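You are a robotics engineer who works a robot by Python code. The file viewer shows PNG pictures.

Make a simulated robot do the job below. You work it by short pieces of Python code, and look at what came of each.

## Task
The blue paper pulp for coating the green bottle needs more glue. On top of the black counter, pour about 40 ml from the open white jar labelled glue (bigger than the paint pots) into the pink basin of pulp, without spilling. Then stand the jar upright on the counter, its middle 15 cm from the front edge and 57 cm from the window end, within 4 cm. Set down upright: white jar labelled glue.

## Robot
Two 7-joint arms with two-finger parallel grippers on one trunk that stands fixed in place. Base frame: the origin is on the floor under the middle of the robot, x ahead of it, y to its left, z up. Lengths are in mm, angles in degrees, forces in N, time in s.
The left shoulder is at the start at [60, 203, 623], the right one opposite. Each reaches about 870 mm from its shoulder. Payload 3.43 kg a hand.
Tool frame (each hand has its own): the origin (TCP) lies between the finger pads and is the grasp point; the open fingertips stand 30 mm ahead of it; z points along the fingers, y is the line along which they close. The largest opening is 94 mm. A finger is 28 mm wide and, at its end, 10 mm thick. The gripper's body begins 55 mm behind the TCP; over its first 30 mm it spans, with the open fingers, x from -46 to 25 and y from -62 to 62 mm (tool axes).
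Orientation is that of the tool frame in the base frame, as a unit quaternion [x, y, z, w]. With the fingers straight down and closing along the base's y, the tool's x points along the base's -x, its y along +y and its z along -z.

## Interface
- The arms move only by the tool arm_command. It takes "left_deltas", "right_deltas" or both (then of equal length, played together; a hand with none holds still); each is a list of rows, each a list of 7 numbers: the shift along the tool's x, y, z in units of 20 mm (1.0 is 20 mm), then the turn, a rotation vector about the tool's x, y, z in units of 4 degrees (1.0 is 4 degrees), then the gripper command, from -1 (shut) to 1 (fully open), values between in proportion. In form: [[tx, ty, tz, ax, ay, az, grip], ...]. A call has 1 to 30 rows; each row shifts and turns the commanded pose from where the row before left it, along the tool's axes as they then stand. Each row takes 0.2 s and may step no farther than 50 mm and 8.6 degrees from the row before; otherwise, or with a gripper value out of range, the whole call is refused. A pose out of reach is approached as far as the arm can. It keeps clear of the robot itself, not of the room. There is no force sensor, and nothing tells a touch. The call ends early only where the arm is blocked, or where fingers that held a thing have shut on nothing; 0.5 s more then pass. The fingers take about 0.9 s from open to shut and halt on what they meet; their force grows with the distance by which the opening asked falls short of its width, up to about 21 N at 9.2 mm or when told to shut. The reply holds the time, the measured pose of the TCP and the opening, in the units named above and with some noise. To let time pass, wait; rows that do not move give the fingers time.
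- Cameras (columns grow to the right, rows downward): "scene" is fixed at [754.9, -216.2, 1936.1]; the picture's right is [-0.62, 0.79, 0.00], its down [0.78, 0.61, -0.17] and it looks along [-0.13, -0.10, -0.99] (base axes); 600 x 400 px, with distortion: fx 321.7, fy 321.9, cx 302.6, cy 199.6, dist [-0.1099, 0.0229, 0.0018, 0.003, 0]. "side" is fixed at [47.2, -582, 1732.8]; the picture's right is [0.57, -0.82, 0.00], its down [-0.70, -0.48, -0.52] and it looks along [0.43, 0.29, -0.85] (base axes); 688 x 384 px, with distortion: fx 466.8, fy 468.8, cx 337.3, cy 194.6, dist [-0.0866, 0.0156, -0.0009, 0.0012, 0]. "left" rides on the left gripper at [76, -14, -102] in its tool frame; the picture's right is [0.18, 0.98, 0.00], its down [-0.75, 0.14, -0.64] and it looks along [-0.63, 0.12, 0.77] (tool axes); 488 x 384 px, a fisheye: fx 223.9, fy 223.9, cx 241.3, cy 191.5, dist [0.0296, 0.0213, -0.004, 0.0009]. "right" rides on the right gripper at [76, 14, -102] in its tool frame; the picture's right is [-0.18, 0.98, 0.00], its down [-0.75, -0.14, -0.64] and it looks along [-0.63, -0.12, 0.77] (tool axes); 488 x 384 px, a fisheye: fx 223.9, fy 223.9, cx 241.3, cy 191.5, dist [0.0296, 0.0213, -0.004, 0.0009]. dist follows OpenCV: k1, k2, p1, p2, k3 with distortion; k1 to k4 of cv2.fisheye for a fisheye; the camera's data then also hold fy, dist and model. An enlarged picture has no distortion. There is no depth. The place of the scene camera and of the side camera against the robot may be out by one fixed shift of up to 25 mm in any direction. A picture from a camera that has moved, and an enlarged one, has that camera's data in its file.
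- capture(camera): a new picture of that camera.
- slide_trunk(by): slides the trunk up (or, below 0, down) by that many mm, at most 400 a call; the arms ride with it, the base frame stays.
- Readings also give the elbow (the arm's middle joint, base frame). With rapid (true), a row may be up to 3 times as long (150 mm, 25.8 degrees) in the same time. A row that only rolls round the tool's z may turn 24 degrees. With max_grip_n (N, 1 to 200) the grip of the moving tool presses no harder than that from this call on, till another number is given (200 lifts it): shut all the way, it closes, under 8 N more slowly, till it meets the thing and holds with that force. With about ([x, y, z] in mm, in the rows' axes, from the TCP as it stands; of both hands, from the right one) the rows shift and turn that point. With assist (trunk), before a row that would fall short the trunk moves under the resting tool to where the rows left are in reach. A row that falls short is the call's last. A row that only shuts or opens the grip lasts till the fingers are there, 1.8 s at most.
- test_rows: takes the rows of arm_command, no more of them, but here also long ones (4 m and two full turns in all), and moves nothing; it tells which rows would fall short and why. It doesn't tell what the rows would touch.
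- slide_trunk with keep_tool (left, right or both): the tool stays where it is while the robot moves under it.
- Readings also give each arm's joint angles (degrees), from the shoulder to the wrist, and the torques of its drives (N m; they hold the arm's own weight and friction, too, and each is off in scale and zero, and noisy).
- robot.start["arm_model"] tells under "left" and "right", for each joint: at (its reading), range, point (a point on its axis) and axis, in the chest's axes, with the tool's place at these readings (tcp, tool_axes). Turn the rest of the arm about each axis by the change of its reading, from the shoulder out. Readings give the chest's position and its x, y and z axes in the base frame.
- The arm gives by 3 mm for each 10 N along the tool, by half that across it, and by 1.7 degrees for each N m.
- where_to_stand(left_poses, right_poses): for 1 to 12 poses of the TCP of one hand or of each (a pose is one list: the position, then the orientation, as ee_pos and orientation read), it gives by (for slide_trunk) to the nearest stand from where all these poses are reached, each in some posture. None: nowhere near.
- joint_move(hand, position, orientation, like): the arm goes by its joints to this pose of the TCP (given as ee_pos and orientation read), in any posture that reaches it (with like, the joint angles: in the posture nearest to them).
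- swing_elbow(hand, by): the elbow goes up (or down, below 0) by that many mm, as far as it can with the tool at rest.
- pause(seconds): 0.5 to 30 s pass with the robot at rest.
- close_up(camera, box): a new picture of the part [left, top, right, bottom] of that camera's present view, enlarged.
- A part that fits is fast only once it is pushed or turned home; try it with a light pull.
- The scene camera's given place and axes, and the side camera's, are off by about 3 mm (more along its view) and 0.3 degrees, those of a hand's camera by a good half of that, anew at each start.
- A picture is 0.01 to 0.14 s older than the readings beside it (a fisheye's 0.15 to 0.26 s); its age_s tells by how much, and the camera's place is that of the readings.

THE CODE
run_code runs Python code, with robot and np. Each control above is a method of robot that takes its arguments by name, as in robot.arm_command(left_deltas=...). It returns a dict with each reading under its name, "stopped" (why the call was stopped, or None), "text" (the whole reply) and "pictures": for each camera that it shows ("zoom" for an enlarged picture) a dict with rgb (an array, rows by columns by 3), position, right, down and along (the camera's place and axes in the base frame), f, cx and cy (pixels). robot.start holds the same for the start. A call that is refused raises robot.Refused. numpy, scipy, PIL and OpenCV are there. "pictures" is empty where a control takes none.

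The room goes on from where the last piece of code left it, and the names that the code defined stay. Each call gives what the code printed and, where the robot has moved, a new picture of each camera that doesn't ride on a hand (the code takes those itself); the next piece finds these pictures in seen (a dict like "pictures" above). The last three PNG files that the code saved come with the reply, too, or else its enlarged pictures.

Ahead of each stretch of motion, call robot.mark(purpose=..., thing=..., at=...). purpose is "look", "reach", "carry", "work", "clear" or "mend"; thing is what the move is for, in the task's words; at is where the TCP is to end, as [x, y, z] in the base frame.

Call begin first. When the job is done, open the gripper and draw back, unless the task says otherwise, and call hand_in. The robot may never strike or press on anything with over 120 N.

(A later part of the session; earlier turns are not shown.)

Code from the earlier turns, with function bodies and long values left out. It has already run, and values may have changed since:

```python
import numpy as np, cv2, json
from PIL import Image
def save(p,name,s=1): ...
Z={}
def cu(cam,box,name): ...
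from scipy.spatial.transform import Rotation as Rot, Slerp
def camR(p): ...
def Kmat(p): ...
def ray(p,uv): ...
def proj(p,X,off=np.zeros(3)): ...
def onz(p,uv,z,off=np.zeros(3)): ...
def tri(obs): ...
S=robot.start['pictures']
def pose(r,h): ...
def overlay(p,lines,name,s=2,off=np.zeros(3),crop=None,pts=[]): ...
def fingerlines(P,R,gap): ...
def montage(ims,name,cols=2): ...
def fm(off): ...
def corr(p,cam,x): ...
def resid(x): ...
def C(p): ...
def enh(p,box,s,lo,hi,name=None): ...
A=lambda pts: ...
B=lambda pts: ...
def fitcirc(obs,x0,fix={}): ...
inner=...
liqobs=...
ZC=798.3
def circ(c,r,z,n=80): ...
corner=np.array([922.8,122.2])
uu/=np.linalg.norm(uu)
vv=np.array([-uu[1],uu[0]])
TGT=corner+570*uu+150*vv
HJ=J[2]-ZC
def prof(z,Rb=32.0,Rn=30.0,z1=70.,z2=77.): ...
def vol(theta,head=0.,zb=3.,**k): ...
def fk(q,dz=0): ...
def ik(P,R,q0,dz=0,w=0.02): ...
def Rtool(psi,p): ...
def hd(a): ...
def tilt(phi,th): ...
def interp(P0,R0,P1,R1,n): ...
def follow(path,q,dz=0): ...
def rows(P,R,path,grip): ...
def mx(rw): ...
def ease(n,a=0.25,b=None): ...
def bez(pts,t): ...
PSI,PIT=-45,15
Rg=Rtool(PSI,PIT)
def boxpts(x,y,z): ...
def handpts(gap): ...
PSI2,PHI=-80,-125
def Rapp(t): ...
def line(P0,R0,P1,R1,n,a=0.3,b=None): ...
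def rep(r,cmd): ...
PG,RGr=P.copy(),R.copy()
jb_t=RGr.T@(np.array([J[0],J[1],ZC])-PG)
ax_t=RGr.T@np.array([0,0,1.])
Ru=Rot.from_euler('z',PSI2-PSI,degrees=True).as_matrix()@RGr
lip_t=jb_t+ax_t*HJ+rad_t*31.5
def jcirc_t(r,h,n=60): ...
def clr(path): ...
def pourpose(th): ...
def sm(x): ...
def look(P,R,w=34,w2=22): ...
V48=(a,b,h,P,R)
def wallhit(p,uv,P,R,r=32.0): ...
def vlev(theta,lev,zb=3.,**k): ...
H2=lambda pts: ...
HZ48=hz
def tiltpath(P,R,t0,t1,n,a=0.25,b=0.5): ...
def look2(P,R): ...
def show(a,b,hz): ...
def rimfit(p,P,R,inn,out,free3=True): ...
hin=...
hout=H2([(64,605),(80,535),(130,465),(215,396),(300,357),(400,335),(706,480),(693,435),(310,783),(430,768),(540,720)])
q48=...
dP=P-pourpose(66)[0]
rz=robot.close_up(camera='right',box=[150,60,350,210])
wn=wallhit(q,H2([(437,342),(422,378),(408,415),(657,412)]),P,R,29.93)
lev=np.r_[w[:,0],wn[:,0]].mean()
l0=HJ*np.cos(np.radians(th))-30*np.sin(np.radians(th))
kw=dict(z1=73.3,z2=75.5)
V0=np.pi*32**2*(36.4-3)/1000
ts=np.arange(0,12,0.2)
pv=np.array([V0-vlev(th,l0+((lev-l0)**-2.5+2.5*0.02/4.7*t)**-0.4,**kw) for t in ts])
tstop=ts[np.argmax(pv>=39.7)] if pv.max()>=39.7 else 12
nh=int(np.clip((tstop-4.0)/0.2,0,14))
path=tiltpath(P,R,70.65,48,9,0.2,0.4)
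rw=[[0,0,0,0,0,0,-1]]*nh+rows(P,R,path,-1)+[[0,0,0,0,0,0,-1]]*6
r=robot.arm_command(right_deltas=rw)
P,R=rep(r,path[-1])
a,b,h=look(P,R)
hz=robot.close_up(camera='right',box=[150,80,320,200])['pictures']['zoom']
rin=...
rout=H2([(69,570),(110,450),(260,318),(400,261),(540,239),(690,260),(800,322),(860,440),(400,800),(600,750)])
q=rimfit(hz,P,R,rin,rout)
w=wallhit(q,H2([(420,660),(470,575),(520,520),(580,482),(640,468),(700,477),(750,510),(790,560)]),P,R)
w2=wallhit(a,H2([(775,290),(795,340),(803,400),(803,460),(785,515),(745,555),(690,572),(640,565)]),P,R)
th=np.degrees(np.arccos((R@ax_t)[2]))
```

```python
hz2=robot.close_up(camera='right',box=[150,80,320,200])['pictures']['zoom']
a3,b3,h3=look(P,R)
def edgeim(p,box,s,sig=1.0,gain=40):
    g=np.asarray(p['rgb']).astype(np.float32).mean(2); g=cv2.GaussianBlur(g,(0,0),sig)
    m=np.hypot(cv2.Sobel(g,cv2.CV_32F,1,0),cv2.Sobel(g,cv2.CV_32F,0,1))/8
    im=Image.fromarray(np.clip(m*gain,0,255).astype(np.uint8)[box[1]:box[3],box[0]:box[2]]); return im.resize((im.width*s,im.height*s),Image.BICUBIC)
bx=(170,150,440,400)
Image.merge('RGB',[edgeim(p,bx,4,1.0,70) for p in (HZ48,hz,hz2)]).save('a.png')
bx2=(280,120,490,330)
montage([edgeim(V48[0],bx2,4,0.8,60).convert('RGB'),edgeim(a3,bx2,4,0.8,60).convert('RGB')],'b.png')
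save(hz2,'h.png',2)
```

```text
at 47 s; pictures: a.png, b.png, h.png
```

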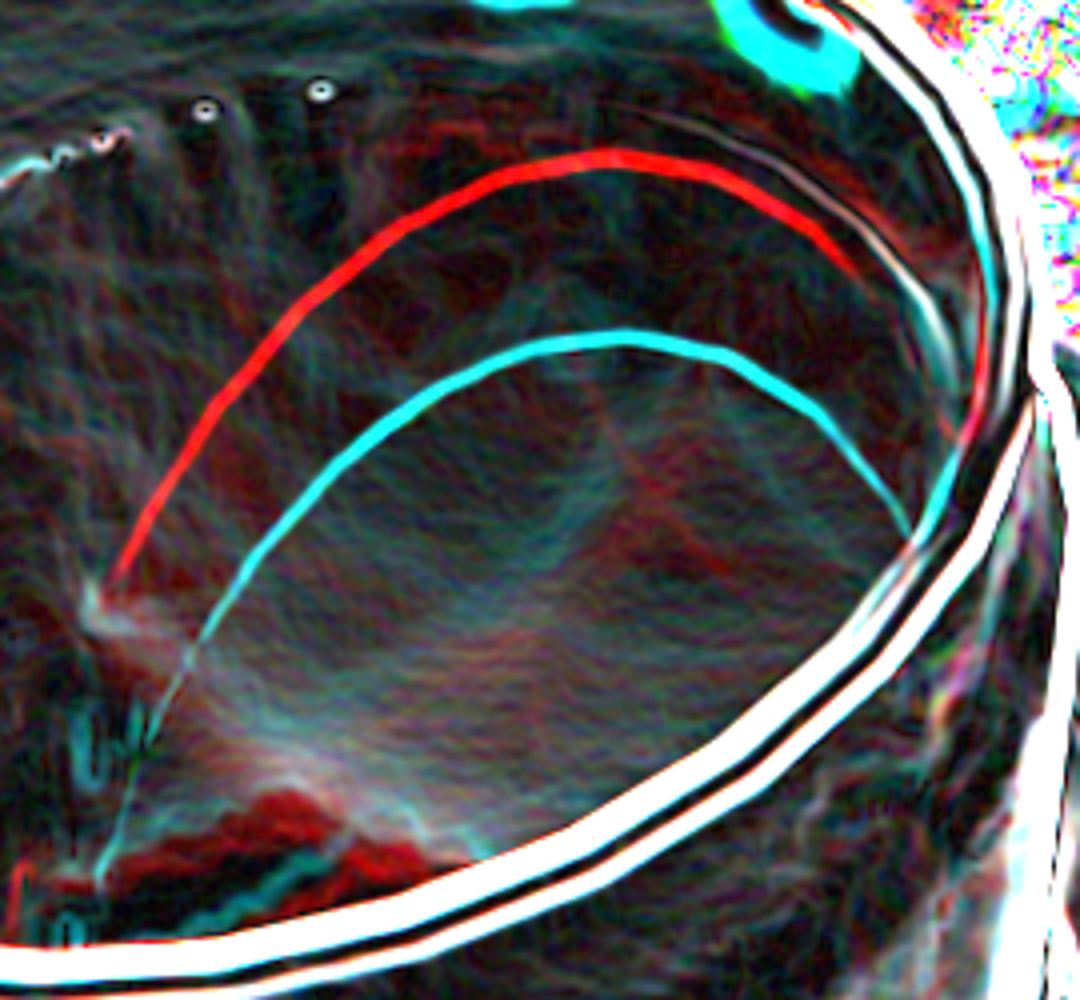

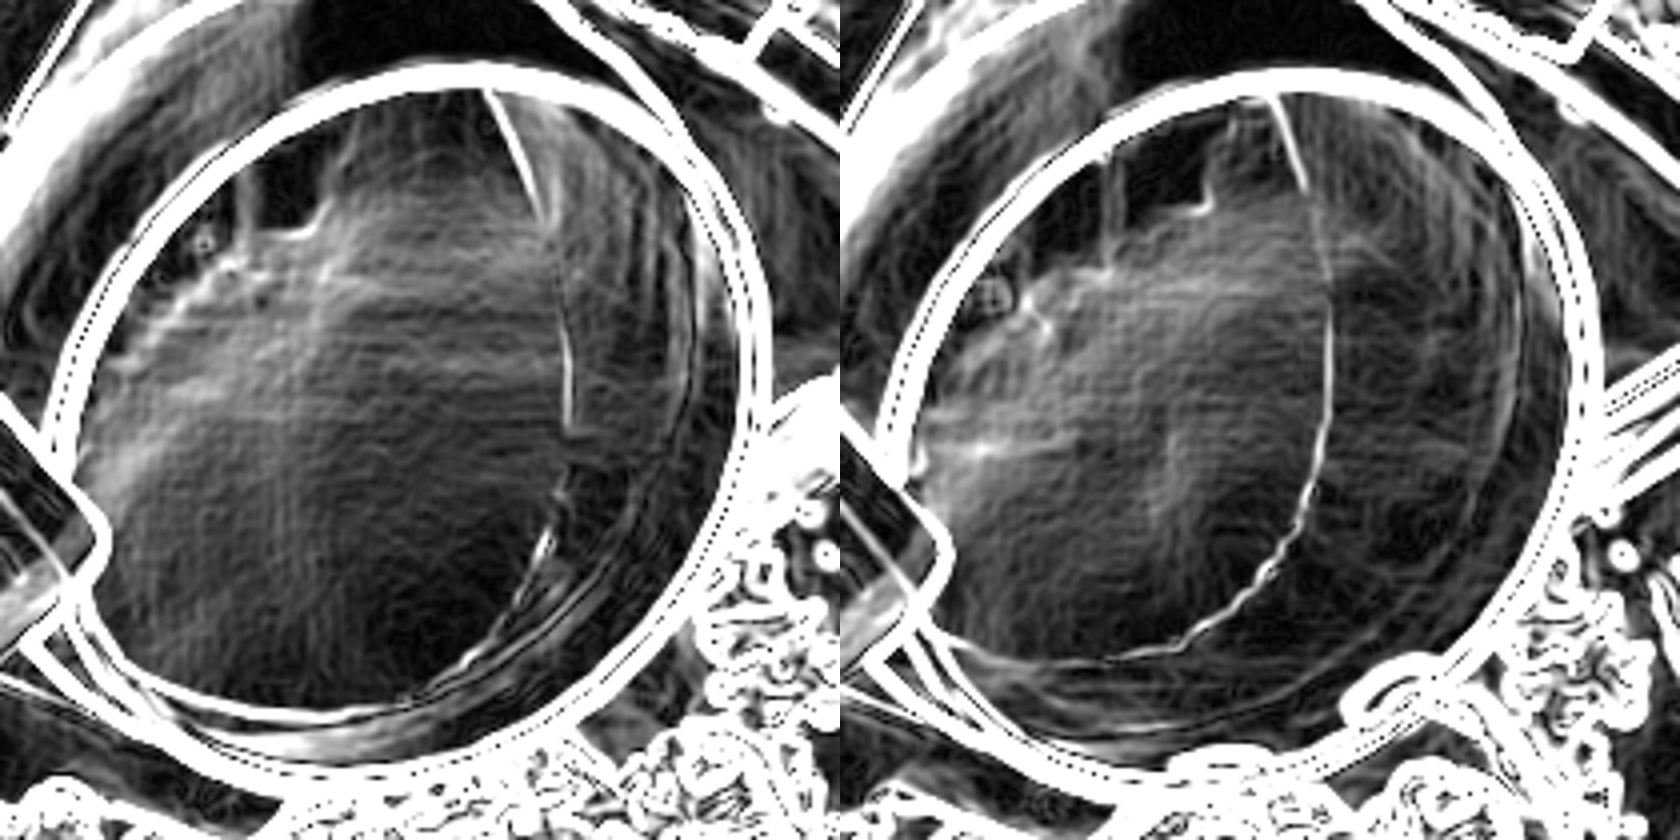

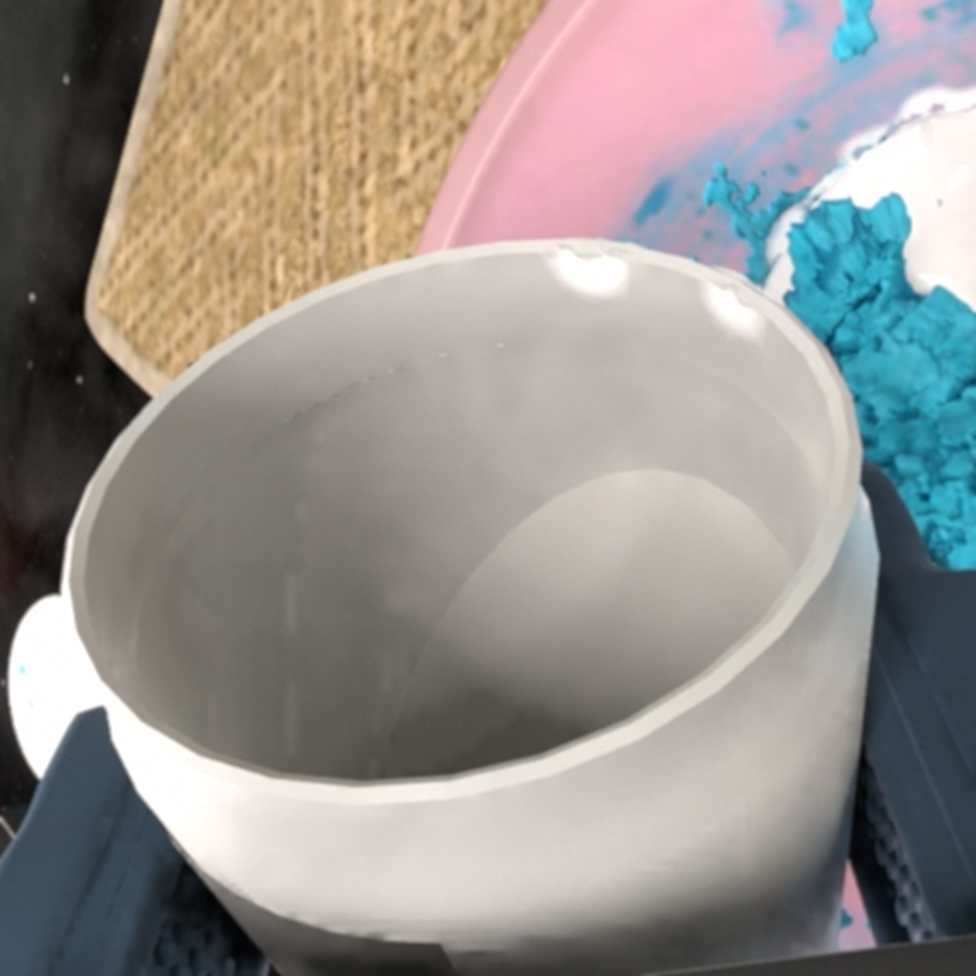

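```python
E4=lambda pts,o,dx=0:(np.array(pts,float)-[dx,0]+0.5)/4-0.5+o
red=E4([(215,412),(295,315),(390,236),(500,180),(612,157),(718,175),(815,228)],bx[:2])
cy=E4([(255,560),(335,468),(430,395),(530,350),(630,336),(727,355),(818,412)],bx[:2])
sa=rimfit(V48[0],V48[3],V48[4],E4([(480,82),(620,122),(715,235),(748,370),(715,535),(620,668),(500,745),(360,770),(220,742),(110,640),(63,440),(110,285),(210,175),(340,102)],bx2[:2]),None,False)
sb=rimfit(a3,P,R,E4([(1310,87),(1450,127),(1545,238),(1580,380),(1548,545),(1470,660),(1330,758),(1060,755),(950,660),(897,460),(942,298),(1042,185),(1172,110)],bx2[:2],840),None,False)
e0=E4([(492,100),(535,195),(566,340),(570,420),(545,545),(468,660),(320,716),(200,702)],bx2[:2])
e1=E4([(1275,105),(1306,188),(1329,320),(1328,410),(1300,525),(1265,578),(1180,647),(1080,663),(990,660)],bx2[:2],840)
for rb in (31.5,32,32.5):
    w0=wallhit(q48,red,V48[3],V48[4],rb); w1=wallhit(q,cy,P,R,rb); s0=wallhit(sa,e0,V48[3],V48[4],rb); s1=wallhit(sb,e1,P,R,rb)
    if rb==32: print(np.c_[w0,w1,w0[:,1]-w1[:,1]]); print(s0[:,0],s1[:,0])
    for zb in (2,4,6,8):
        k=dict(kw,Rb=rb)
        print(rb,zb,'V0',round(vlev(47.83,w0[:,0].mean(),zb,**k),1),'V1',round(vlev(th,w1[:,0].mean(),zb,**k),1),'side diff',round(vlev(47.83,s0[:,0].mean(),zb,**k)-vlev(th,s1[:,0].mean(),zb,**k),1),'| V(17.3,23,30.1)',round(vlev(66.14,12.1,zb,**k),1),round(vlev(66.14,9.85,zb,**k),1),round(vlev(70.65,3.45,zb,**k),1))
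```

```text
rimfit [ 2.16  0.37 -3.06] 0.47
rimfit [ 3.27  1.06 -3.81] 0.47
31.5 2 V0 109.5 V1 74.9 side diff 36.3 | V(17.3,23,30.1) 99.3 87.8 71.8
31.5 4 V0 103.2 V1 69.4 side diff 35.6 | V(17.3,23,30.1) 94.8 83.5 68.4
31.5 6 V0 97.1 V1 64.1 side diff 34.7 | V(17.3,23,30.1) 90.3 79.3 65.0
31.5 8 V0 91.0 V1 59.0 side diff 33.7 | V(17.3,23,30.1) 85.9 75.2 61.8
[[ 24.37  55.36  57.39  16.41  43.11  57.82  12.25]
 [ 24.4   60.59  46.71  16.5   48.78  46.48  11.81]
 [ 24.31  64.97  35.54  16.49  53.54  34.63  11.43]
 [ 24.25  68.49  23.63  16.51  57.04  23.08  11.44]
 [ 24.31  70.78  11.92  16.56  59.22  11.87  11.56]
 [ 24.27  71.47   0.71  16.59  60.07   0.8   11.41]
 [ 24.36  71.03 -10.36  16.51  59.4  -10.42  11.63]]
[24.13 24.76 24.38 24.46 24.23 24.23 24.07 24.4 ] [15.89 16.22 16.12 16.2  16.52 16.34 16.51 15.72 16.74]
32 2 V0 110.1 V1 74.8 side diff 36.5 | V(17.3,23,30.1) 102.7 90.9 74.7
32 4 V0 103.8 V1 69.2 side diff 35.6 | V(17.3,23,30.1) 98.0 86.5 71.2
32 6 V0 97.5 V1 63.8 side diff 34.7 | V(17.3,23,30.1) 93.4 82.2 67.7
32 8 V0 91.3 V1 58.7 side diff 33.6 | V(17.3,23,30.1) 88.9 78.0 64.3
32.5 2 V0 110.7 V1 74.6 side diff 36.6 | V(17.3,23,30.1) 106.1 94.1 77.6
32.5 4 V0 104.2 V1 69.0 side diff 35.7 | V(17.3,23,30.1) 101.2 89.6 74.0
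32.5 6 V0 97.8 V1 63.6 side diff 34.6 | V(17.3,23,30.1) 96.5 85.2 70.4
32.5 8 V0 91.6 V1 58.4 side diff 33.5 | V(17.3,23,30.1) 91.9 80.9 66.9
at 47 s; pictures: none, as the robot has not moved
```

```python
PB,RB=P.copy(),R.copy()
p1=tiltpath(P,R,48,72.25,11,0.15,0.6)
p2=tiltpath(*p1[-1],72.25,48,8,0.2,0.4)
path=p1+[p1[-1]]*11+p2
rw=rows(P,R,path,-1); print(mx(rw),min(clr(path)))
robot.mark(purpose='work',thing='pour glue into the pink basin of pulp',at=[float(x) for x in path[-1][0]])
r=robot.arm_command(right_deltas=rw); P,R=rep(r,path[-1])
th=np.degrees(np.arccos((R@ax_t)[2])); print('tilt',th,'lip',P+R@lip_t)
a,b,h=look(P,R); hz3=robot.close_up(camera='right',box=[150,80,320,200])['pictures']['zoom']
Image.merge('RGB',[edgeim(p,bx,4,1.0,70) for p in (HZ48,hz2,hz3)]).save('a.png')
save(a,'b.png',2);save(h,'h.png',2)
```

```text
(30, np.float64(3.9), np.float64(4.3)) 25
t 53.2 stopped None P [ 429.9 -542.7  915.2] gap 69.3 err [-2.25  0.88 -0.91] [-0.06 -0.19 -0.08]
[-22.4, -6.5, -28.1, 76.9, -56.1, 70.5, -89.3] [-2.24, -3.71, 2.03, -5.46, -0.53, -0.56, 0.01]
tilt 48.06342636388701 lip [ 397.67 -582.07  923.99]
at 54 s; pictures: scene, side, a.png, b.png, h.png
```

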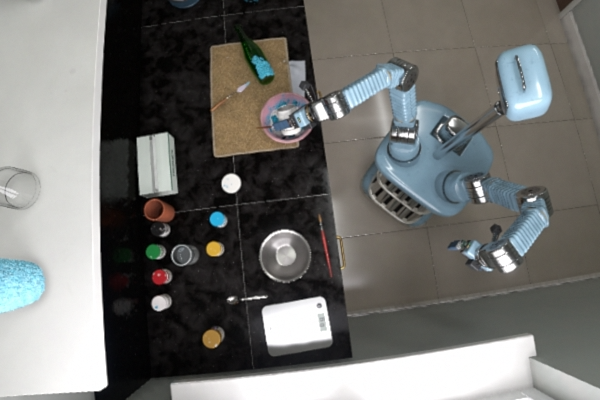

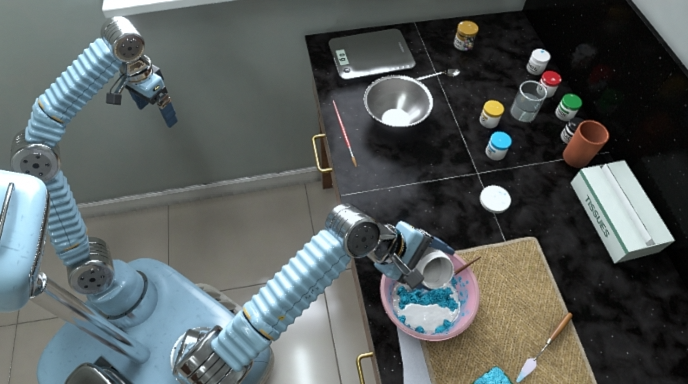

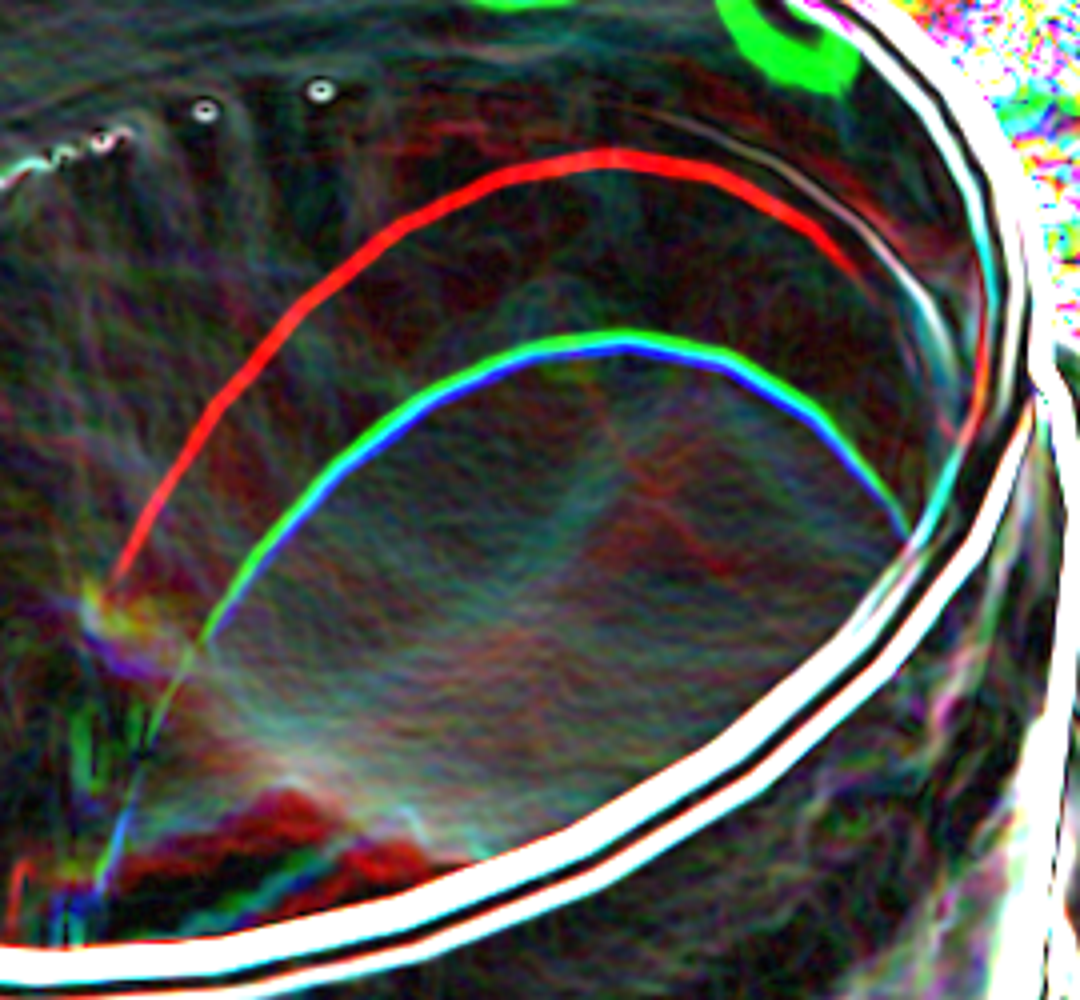

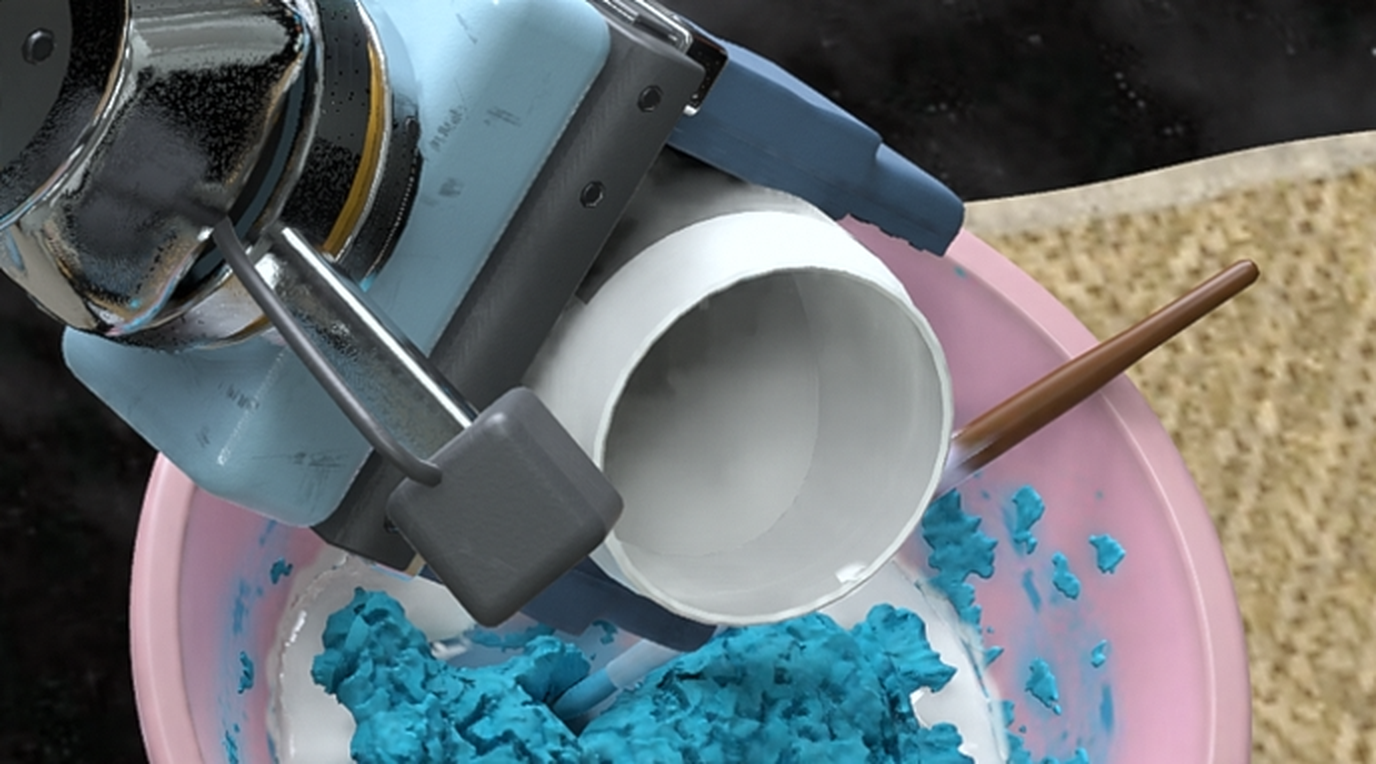

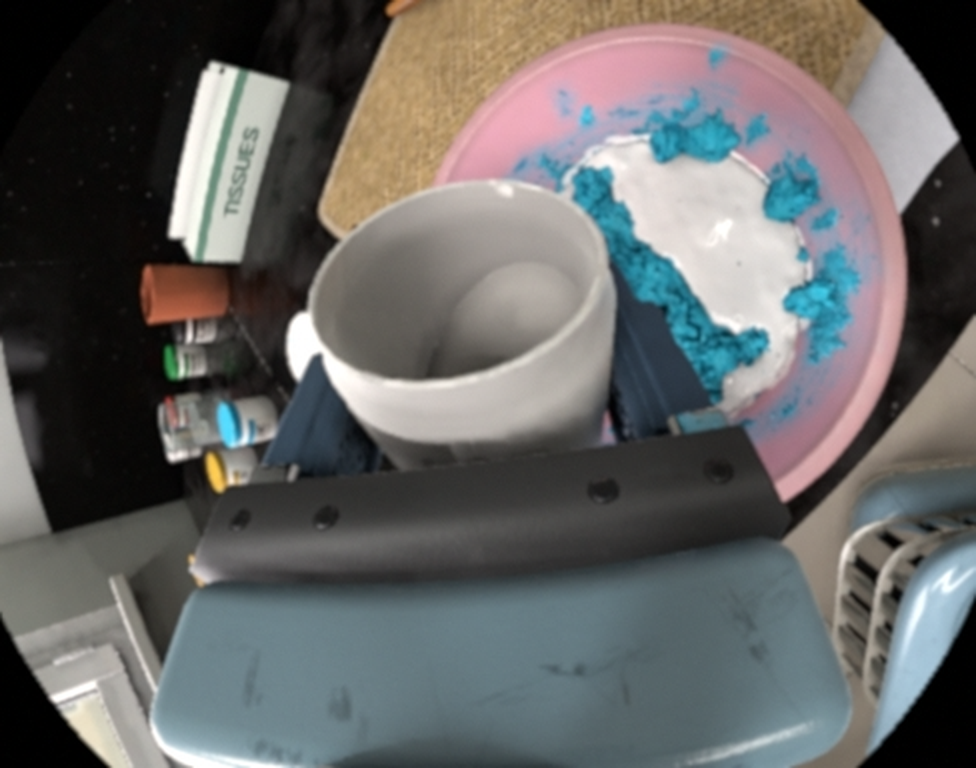

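```python
Pend=np.r_[TGT,ZC]-RGr@jb_t; print(Pend)
Pa=Pend+[0,0,6]
P0,R0=P.copy(),R.copy(); dR=Rot.from_matrix(R0@pourpose(48)[1].T).as_rotvec()
path=[]
for t in ease(25,0.25,0.35):
    Pp=bez([P0,P0+[20,20,35],[550,-450,975],Pa+[0,0,100],Pa],t)
    yaw=(PSI-PSI2)*sm((t-0.1)/0.75); tl=48*np.clip(1-t/0.42,0,1)**1.4
    path.append((Pp,Rot.from_rotvec(dR*max(0,1-2*t)).as_matrix()@Rot.from_euler('z',yaw,degrees=True).as_matrix()@tilt(PHI,tl)@Ru))
rw=rows(P,R,path,-1); print(mx(rw),clr(path))
tt=robot.test_rows(right_deltas=rw)['text']; print(tt)
assert 'every row' in tt and min(clr(path))>20 and mx(rw)[2]<8.55
robot.mark(purpose='carry',thing='white jar labelled glue',at=[float(x) for x in Pend])
r=robot.arm_command(right_deltas=rw); P,R=rep(r,path[-1])
print('tilt',np.degrees(np.arccos((R@ax_t)[2])),'base',P+R@jb_t)
a,b,h=look(P,R)
L=[P+jcirc_t(31.8,HJ)@R.T,P+jcirc_t(32.3,36.8-12.2)@R.T]
overlay(a,L,'a.png',2);overlay(b,L,'b.png',2);overlay(h,L[:1],'h.png',2)
```

```text
[ 628.86 -390.66  839.9 ]
(25, np.float64(20.1), np.float64(7.4)) [29, 30, 30, 30, 31, 31, 33, 37, 42, 46, 54, 65, 78, 91, 101, 105, 109, 114, 117, 120, 122, 123, 123, 123, 123]
every row is in reach
t 62.6 stopped None P [ 630.1 -390.   847.1] gap 69.3 err [1.24 0.66 1.2 ] [0.32 0.29 0.18]
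[-26.0, 14.5, -23.7, 91.3, -95.5, 49.8, -85.5] [-4.92, -11.92, 0.88, -6.46, -0.77, 0.15, 0.01]
tilt 0.4312835627524755 base [ 626.15 -385.64  805.54]
at 63 s; pictures: scene, side, a.png, b.png, h.png
```

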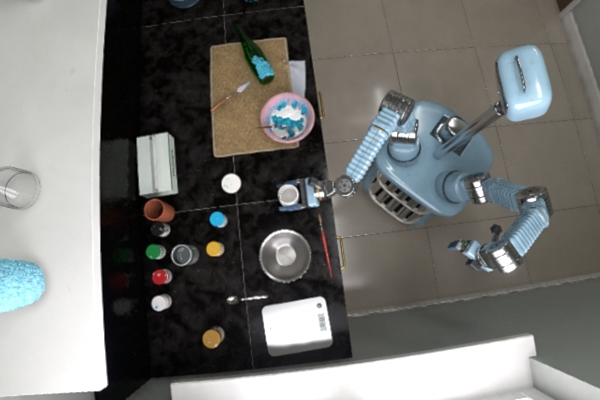

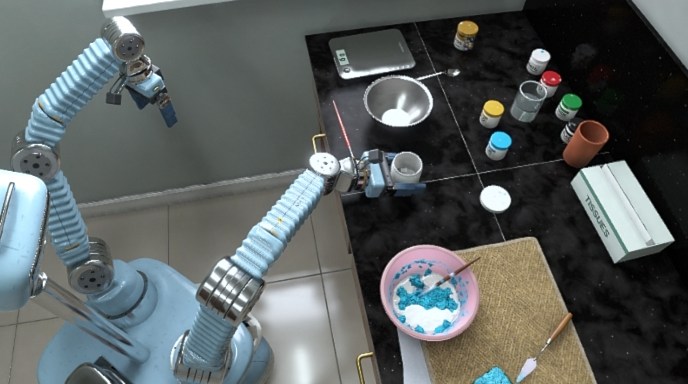

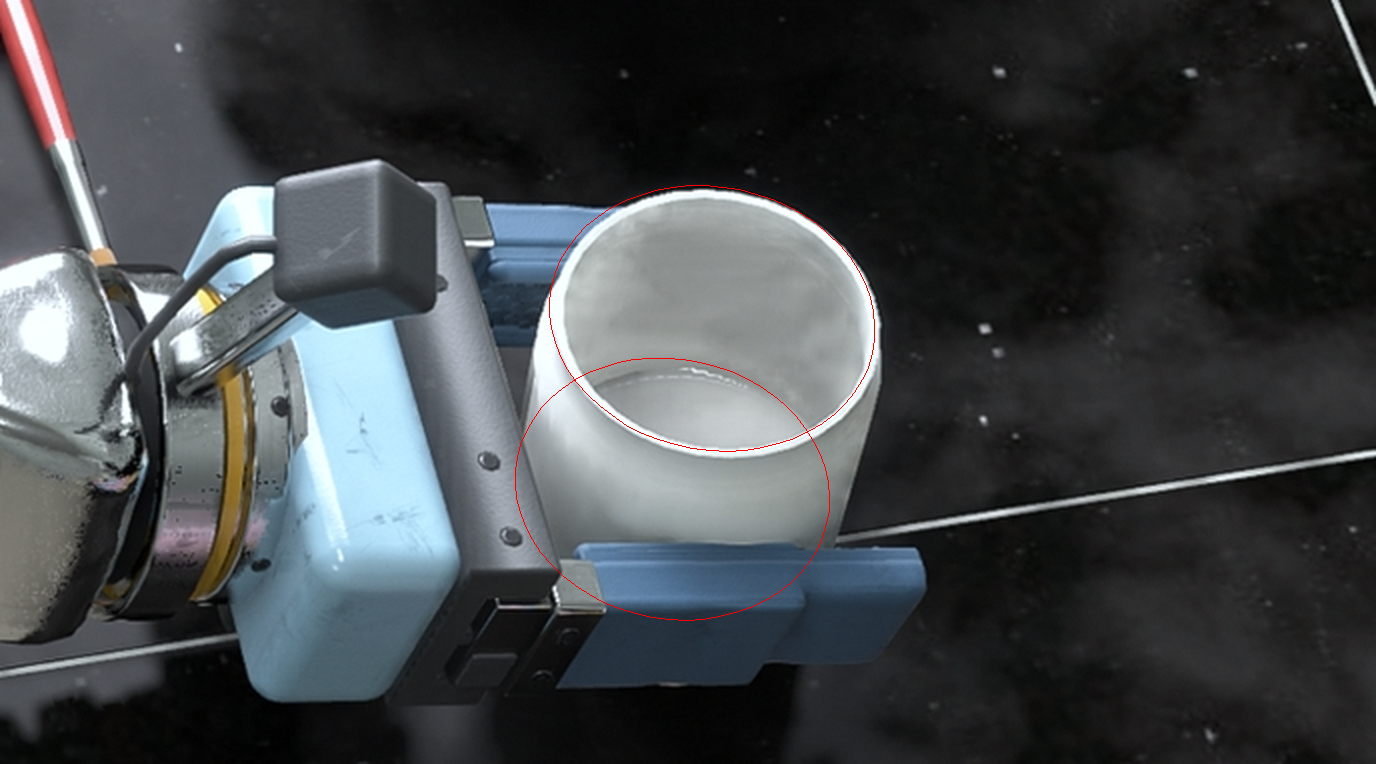

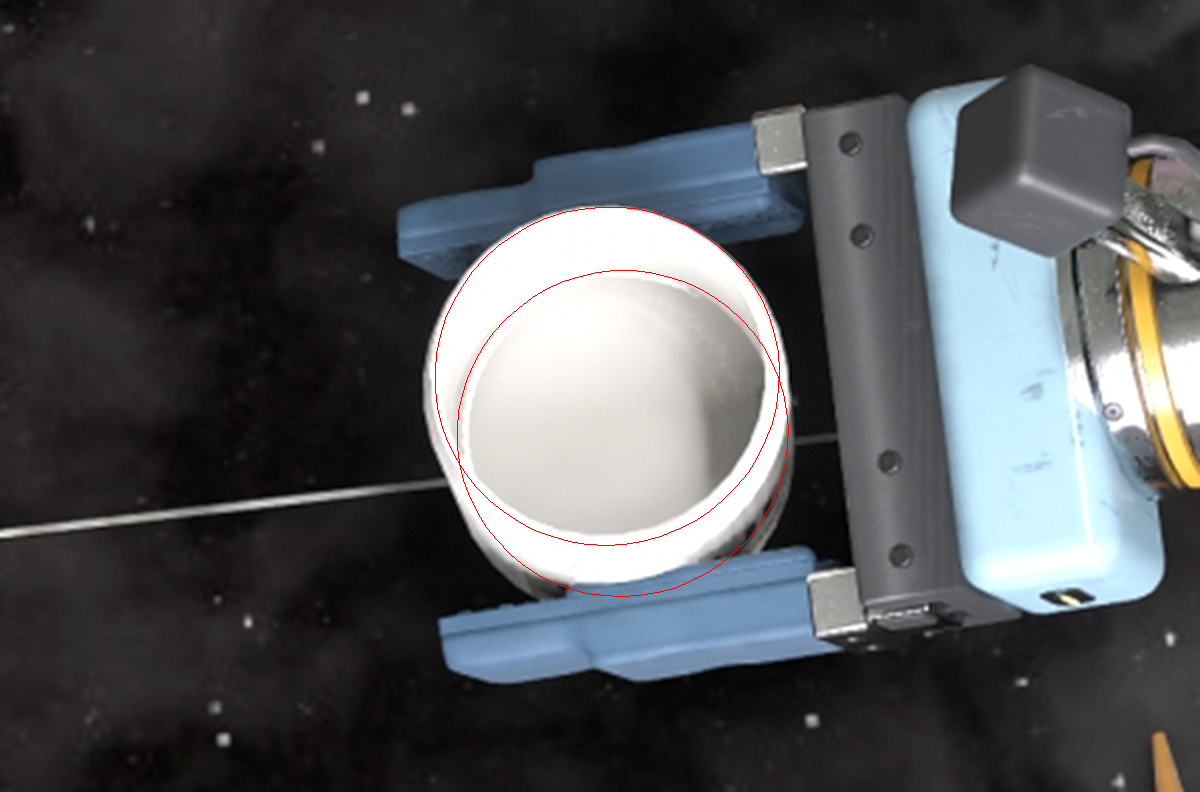

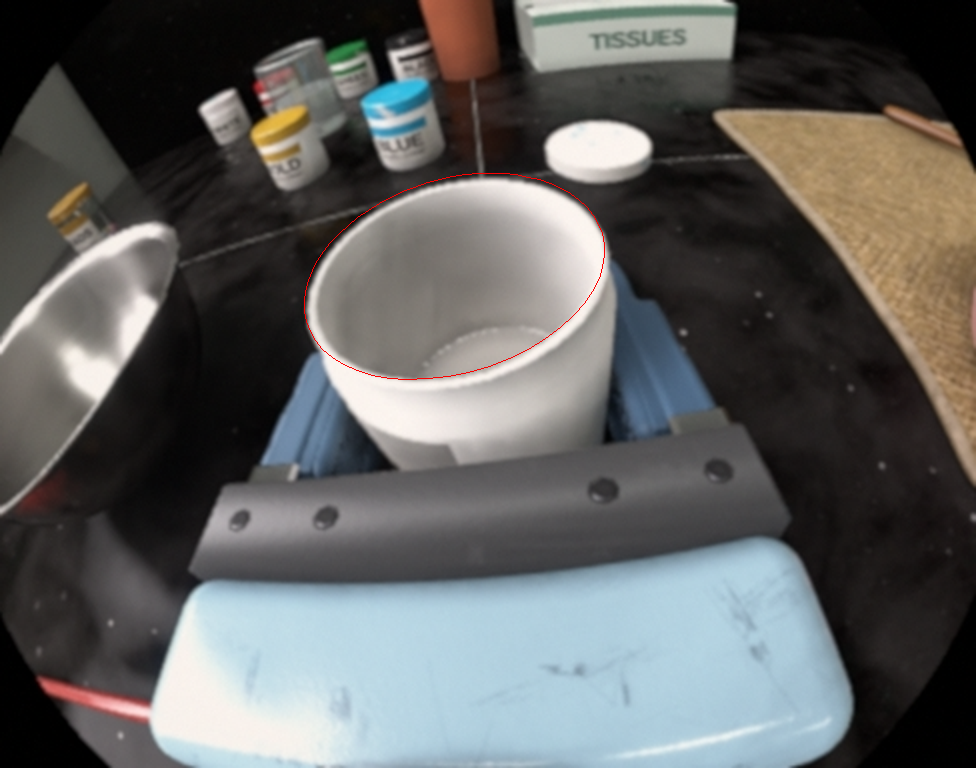

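```python
Pd=np.array([P[0],P[1],Pend[2]-0.5])
path=line(P,R,Pd,RGr,4,0.2,0.6)
r=robot.arm_command(right_deltas=rows(P,R,path,-1)); P,R=rep(r,path[-1])
print('base',P+R@jb_t)
assert (P+R@jb_t)[2]<ZC+1.5
Pb=P-Rg[:,2]*135+[0,0,35]
robot.mark(purpose='clear',thing='white jar labelled glue',at=[float(x) for x in Pb])
path=[(P,R)]+[(bez([P,P-Rg[:,2]*90,Pb],t),R) for t in ease(10,0.35)]
r=robot.arm_command(right_deltas=rows(P,R,path,1)); P,R=rep(r,path[-1])
c=np.r_[TGT,ZC+45]
u=proj(C(S['side']),c); fa=C(cu('side',[int(u[0]-26),int(u[1]-28),int(u[0]+26),int(u[1]+28)],'fin_side'))
u=proj(C(S['scene']),c); fb=C(cu('scene',[int(u[0]-16),int(u[1]-17),int(u[0]+16),int(u[1]+17)],'fin_scene'))
cu('side',[340,150,510,350],'fin_wide')
save(fa,'fin_side.png',2);save(fb,'fin_scene.png',2);save(Z['fin_wide'],'fin_wide.png',2)
```

```text
t 63.6 stopped None P [ 631.1 -391.   840.7] gap 69.3 err [ 1.  -1.   1.3] [-0.1   0.04 -0.21]
[-25.9, 15.0, -23.9, 92.0, -96.9, 50.1, -83.6] [-3.51, -8.0, 0.61, -4.27, -0.1, -0.25, 0.15]
base [ 627.36 -386.92  799.1 ]
t 66.5 stopped None P [ 539.  -298.7  906.9] gap 93.8 err [ 0.11  0.09 -3.74] [-0.15 -0.11 -0.07]
[-39.5, 3.5, -15.0, 99.8, -93.0, 72.0, -90.3] [-3.4, -6.0, 1.35, -5.9, -0.72, 0.08, -0.05]
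fin_side {'position': array([  47.2, -582. , 1732.8]), 'right': array([ 0.57, -0.82,  0.  ]), 'down': array([-0.7 , -0.48, -0.52]), 'along': array([ 0.43,  0.29, -0.85]), 'f': 3191.6, 'cx': -113.2, 'cy': 324.9, 'age_s': 0.108, 'rgb': (382, 688, 3)}
fin_scene {'position': array([ 754.9, -216.2, 1936.1]), 'right': array([-0.62,  0.79,  0.  ]), 'down': array([ 0.78,  0.61, -0.17]), 'along': array([-0.13, -0.1 , -0.99]), 'f': 3742.7, 'cx': 458.5, 'cy': 251.7, 'age_s': 0.062, 'rgb': (396, 600, 3)}
fin_wide {'position': array([  47.2, -582. , 1732.8]), 'right': array([ 0.57, -0.82,  0.  ]), 'down': array([-0.7 , -0.48, -0.52]), 'along': array([ 0.43,  0.29, -0.85]), 'f': 879.2, 'cx': 175.4, 'cy': 84.3, 'age_s': 0.108, 'rgb': (382, 688, 3)}
at 66 s; pictures: scene, side, fin_side.png, fin_scene.png, fin_wide.png
```

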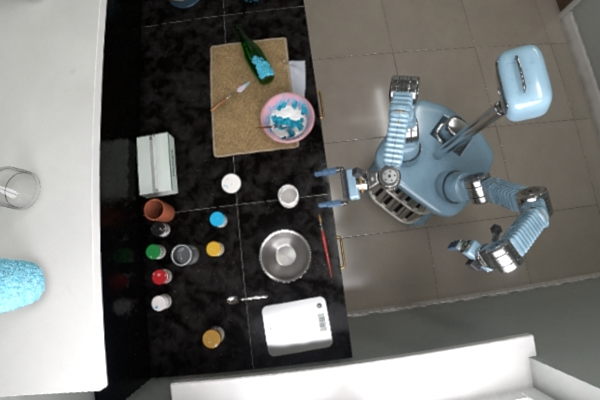

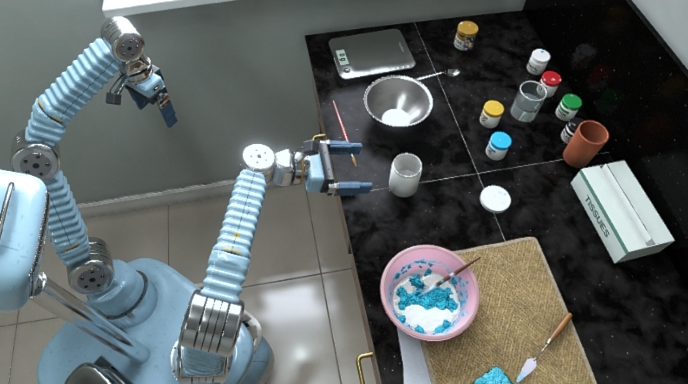

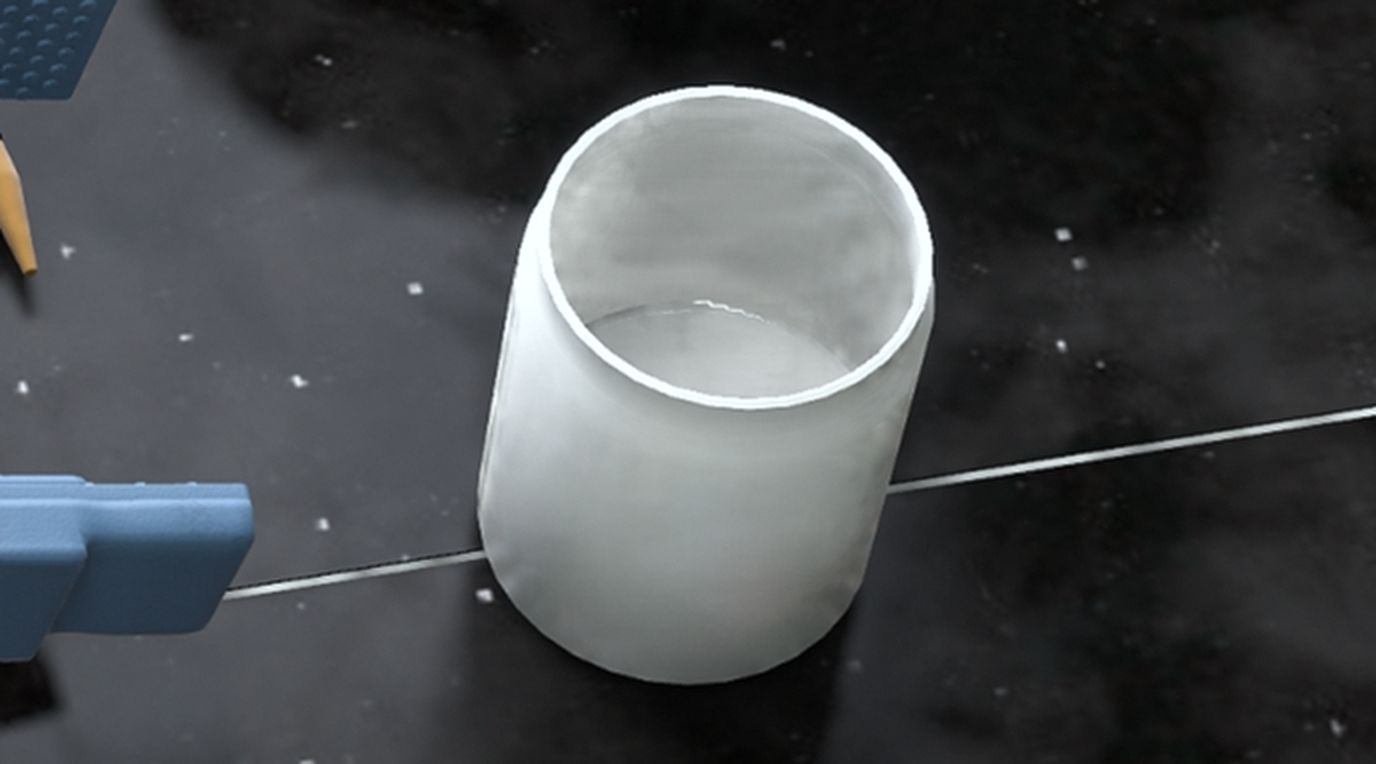

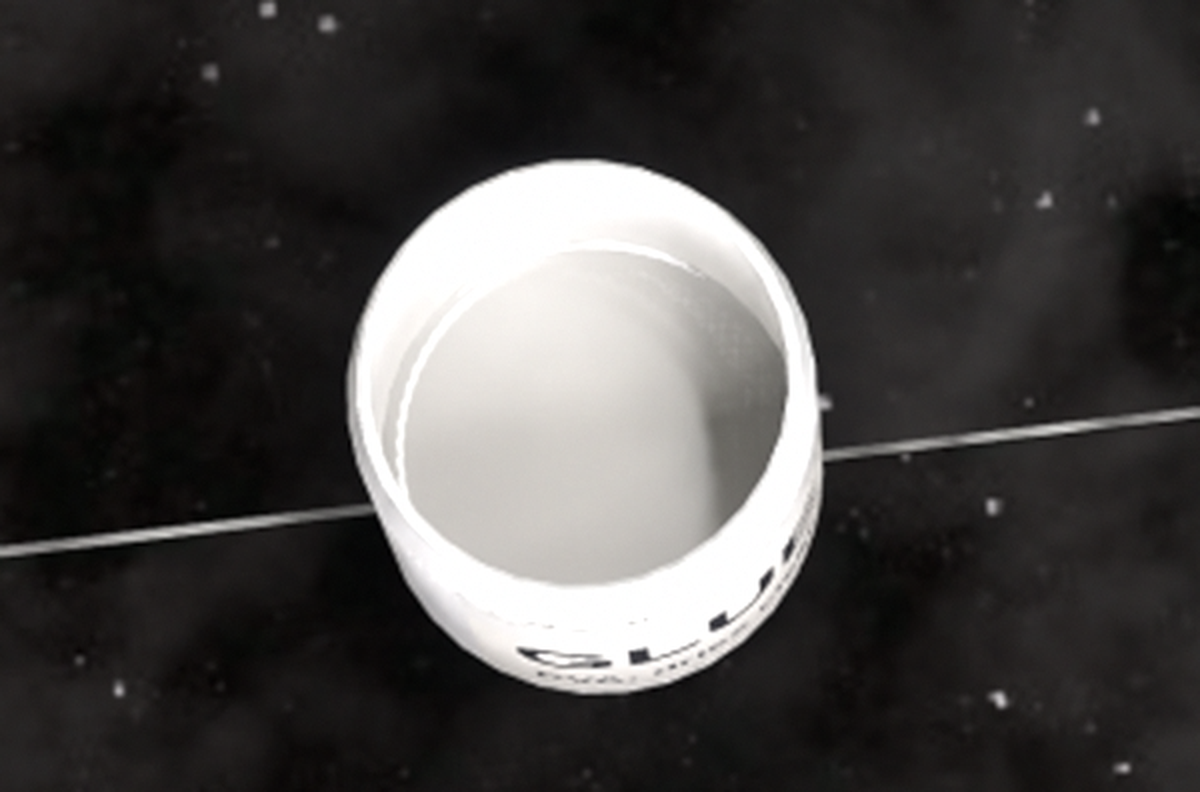

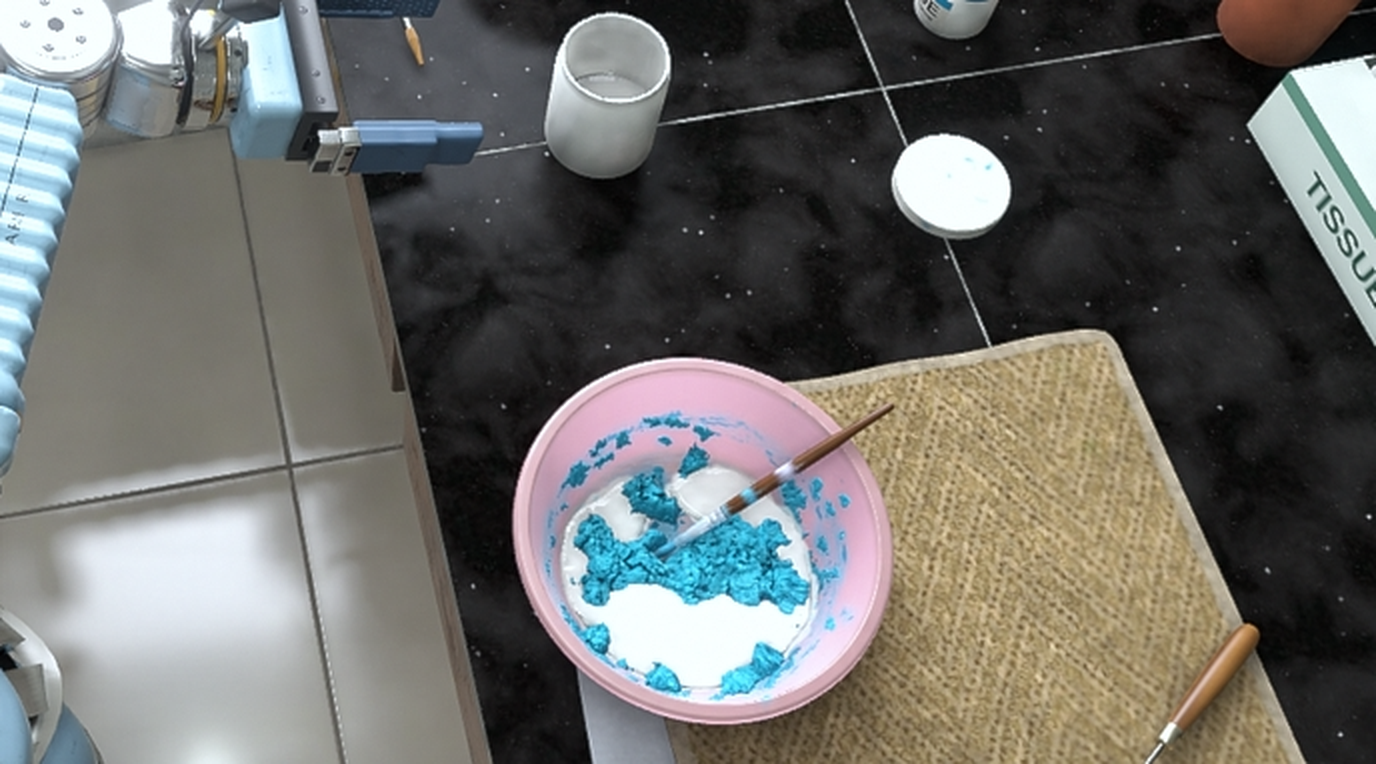

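```python
F,e=fitcirc([(fa,H2([(549,235),(575,160),(640,112),(720,96),(810,114),(880,168),(921,255),(895,338),(830,385),(750,398),(660,378),(585,322)])),(fb,H2([(370,380),(395,475),(470,558),(575,585),(690,555),(765,470),(788,380),(765,275)]))],[627,-387,884,30])
print(F,e,'from front',(F[:2]-corner)@vv,'from window end',(F[:2]-corner)@uu)
l1=fitcirc([(fa,H2([(590,323),(630,307),(700,300),(765,317),(820,345),(848,370)]))],[0,0,823,32.3],{0:F[0],1:F[1],3:32.3})[0][2]
l0=fitcirc(liqobs[:1],[0,0,835,32.3],{0:inner[0][0],1:inner[0][1],3:32.3})[0][2]
d=(F[2]-l1)-(inner[0][2]-l0); print('drop',d,'ml',np.pi*32.3**2*d/1000)
```

```text
[ 627.33 -387.19  883.73   29.97] 0.33837573702978574 from front 152.02303688622564 from window end 568.9239374922188
drop 13.264781963905989 ml 43.476545893811455
at 66 s; pictures: none, as the robot has not moved
```

Request:
hand_in()

```text
Handed in.
```

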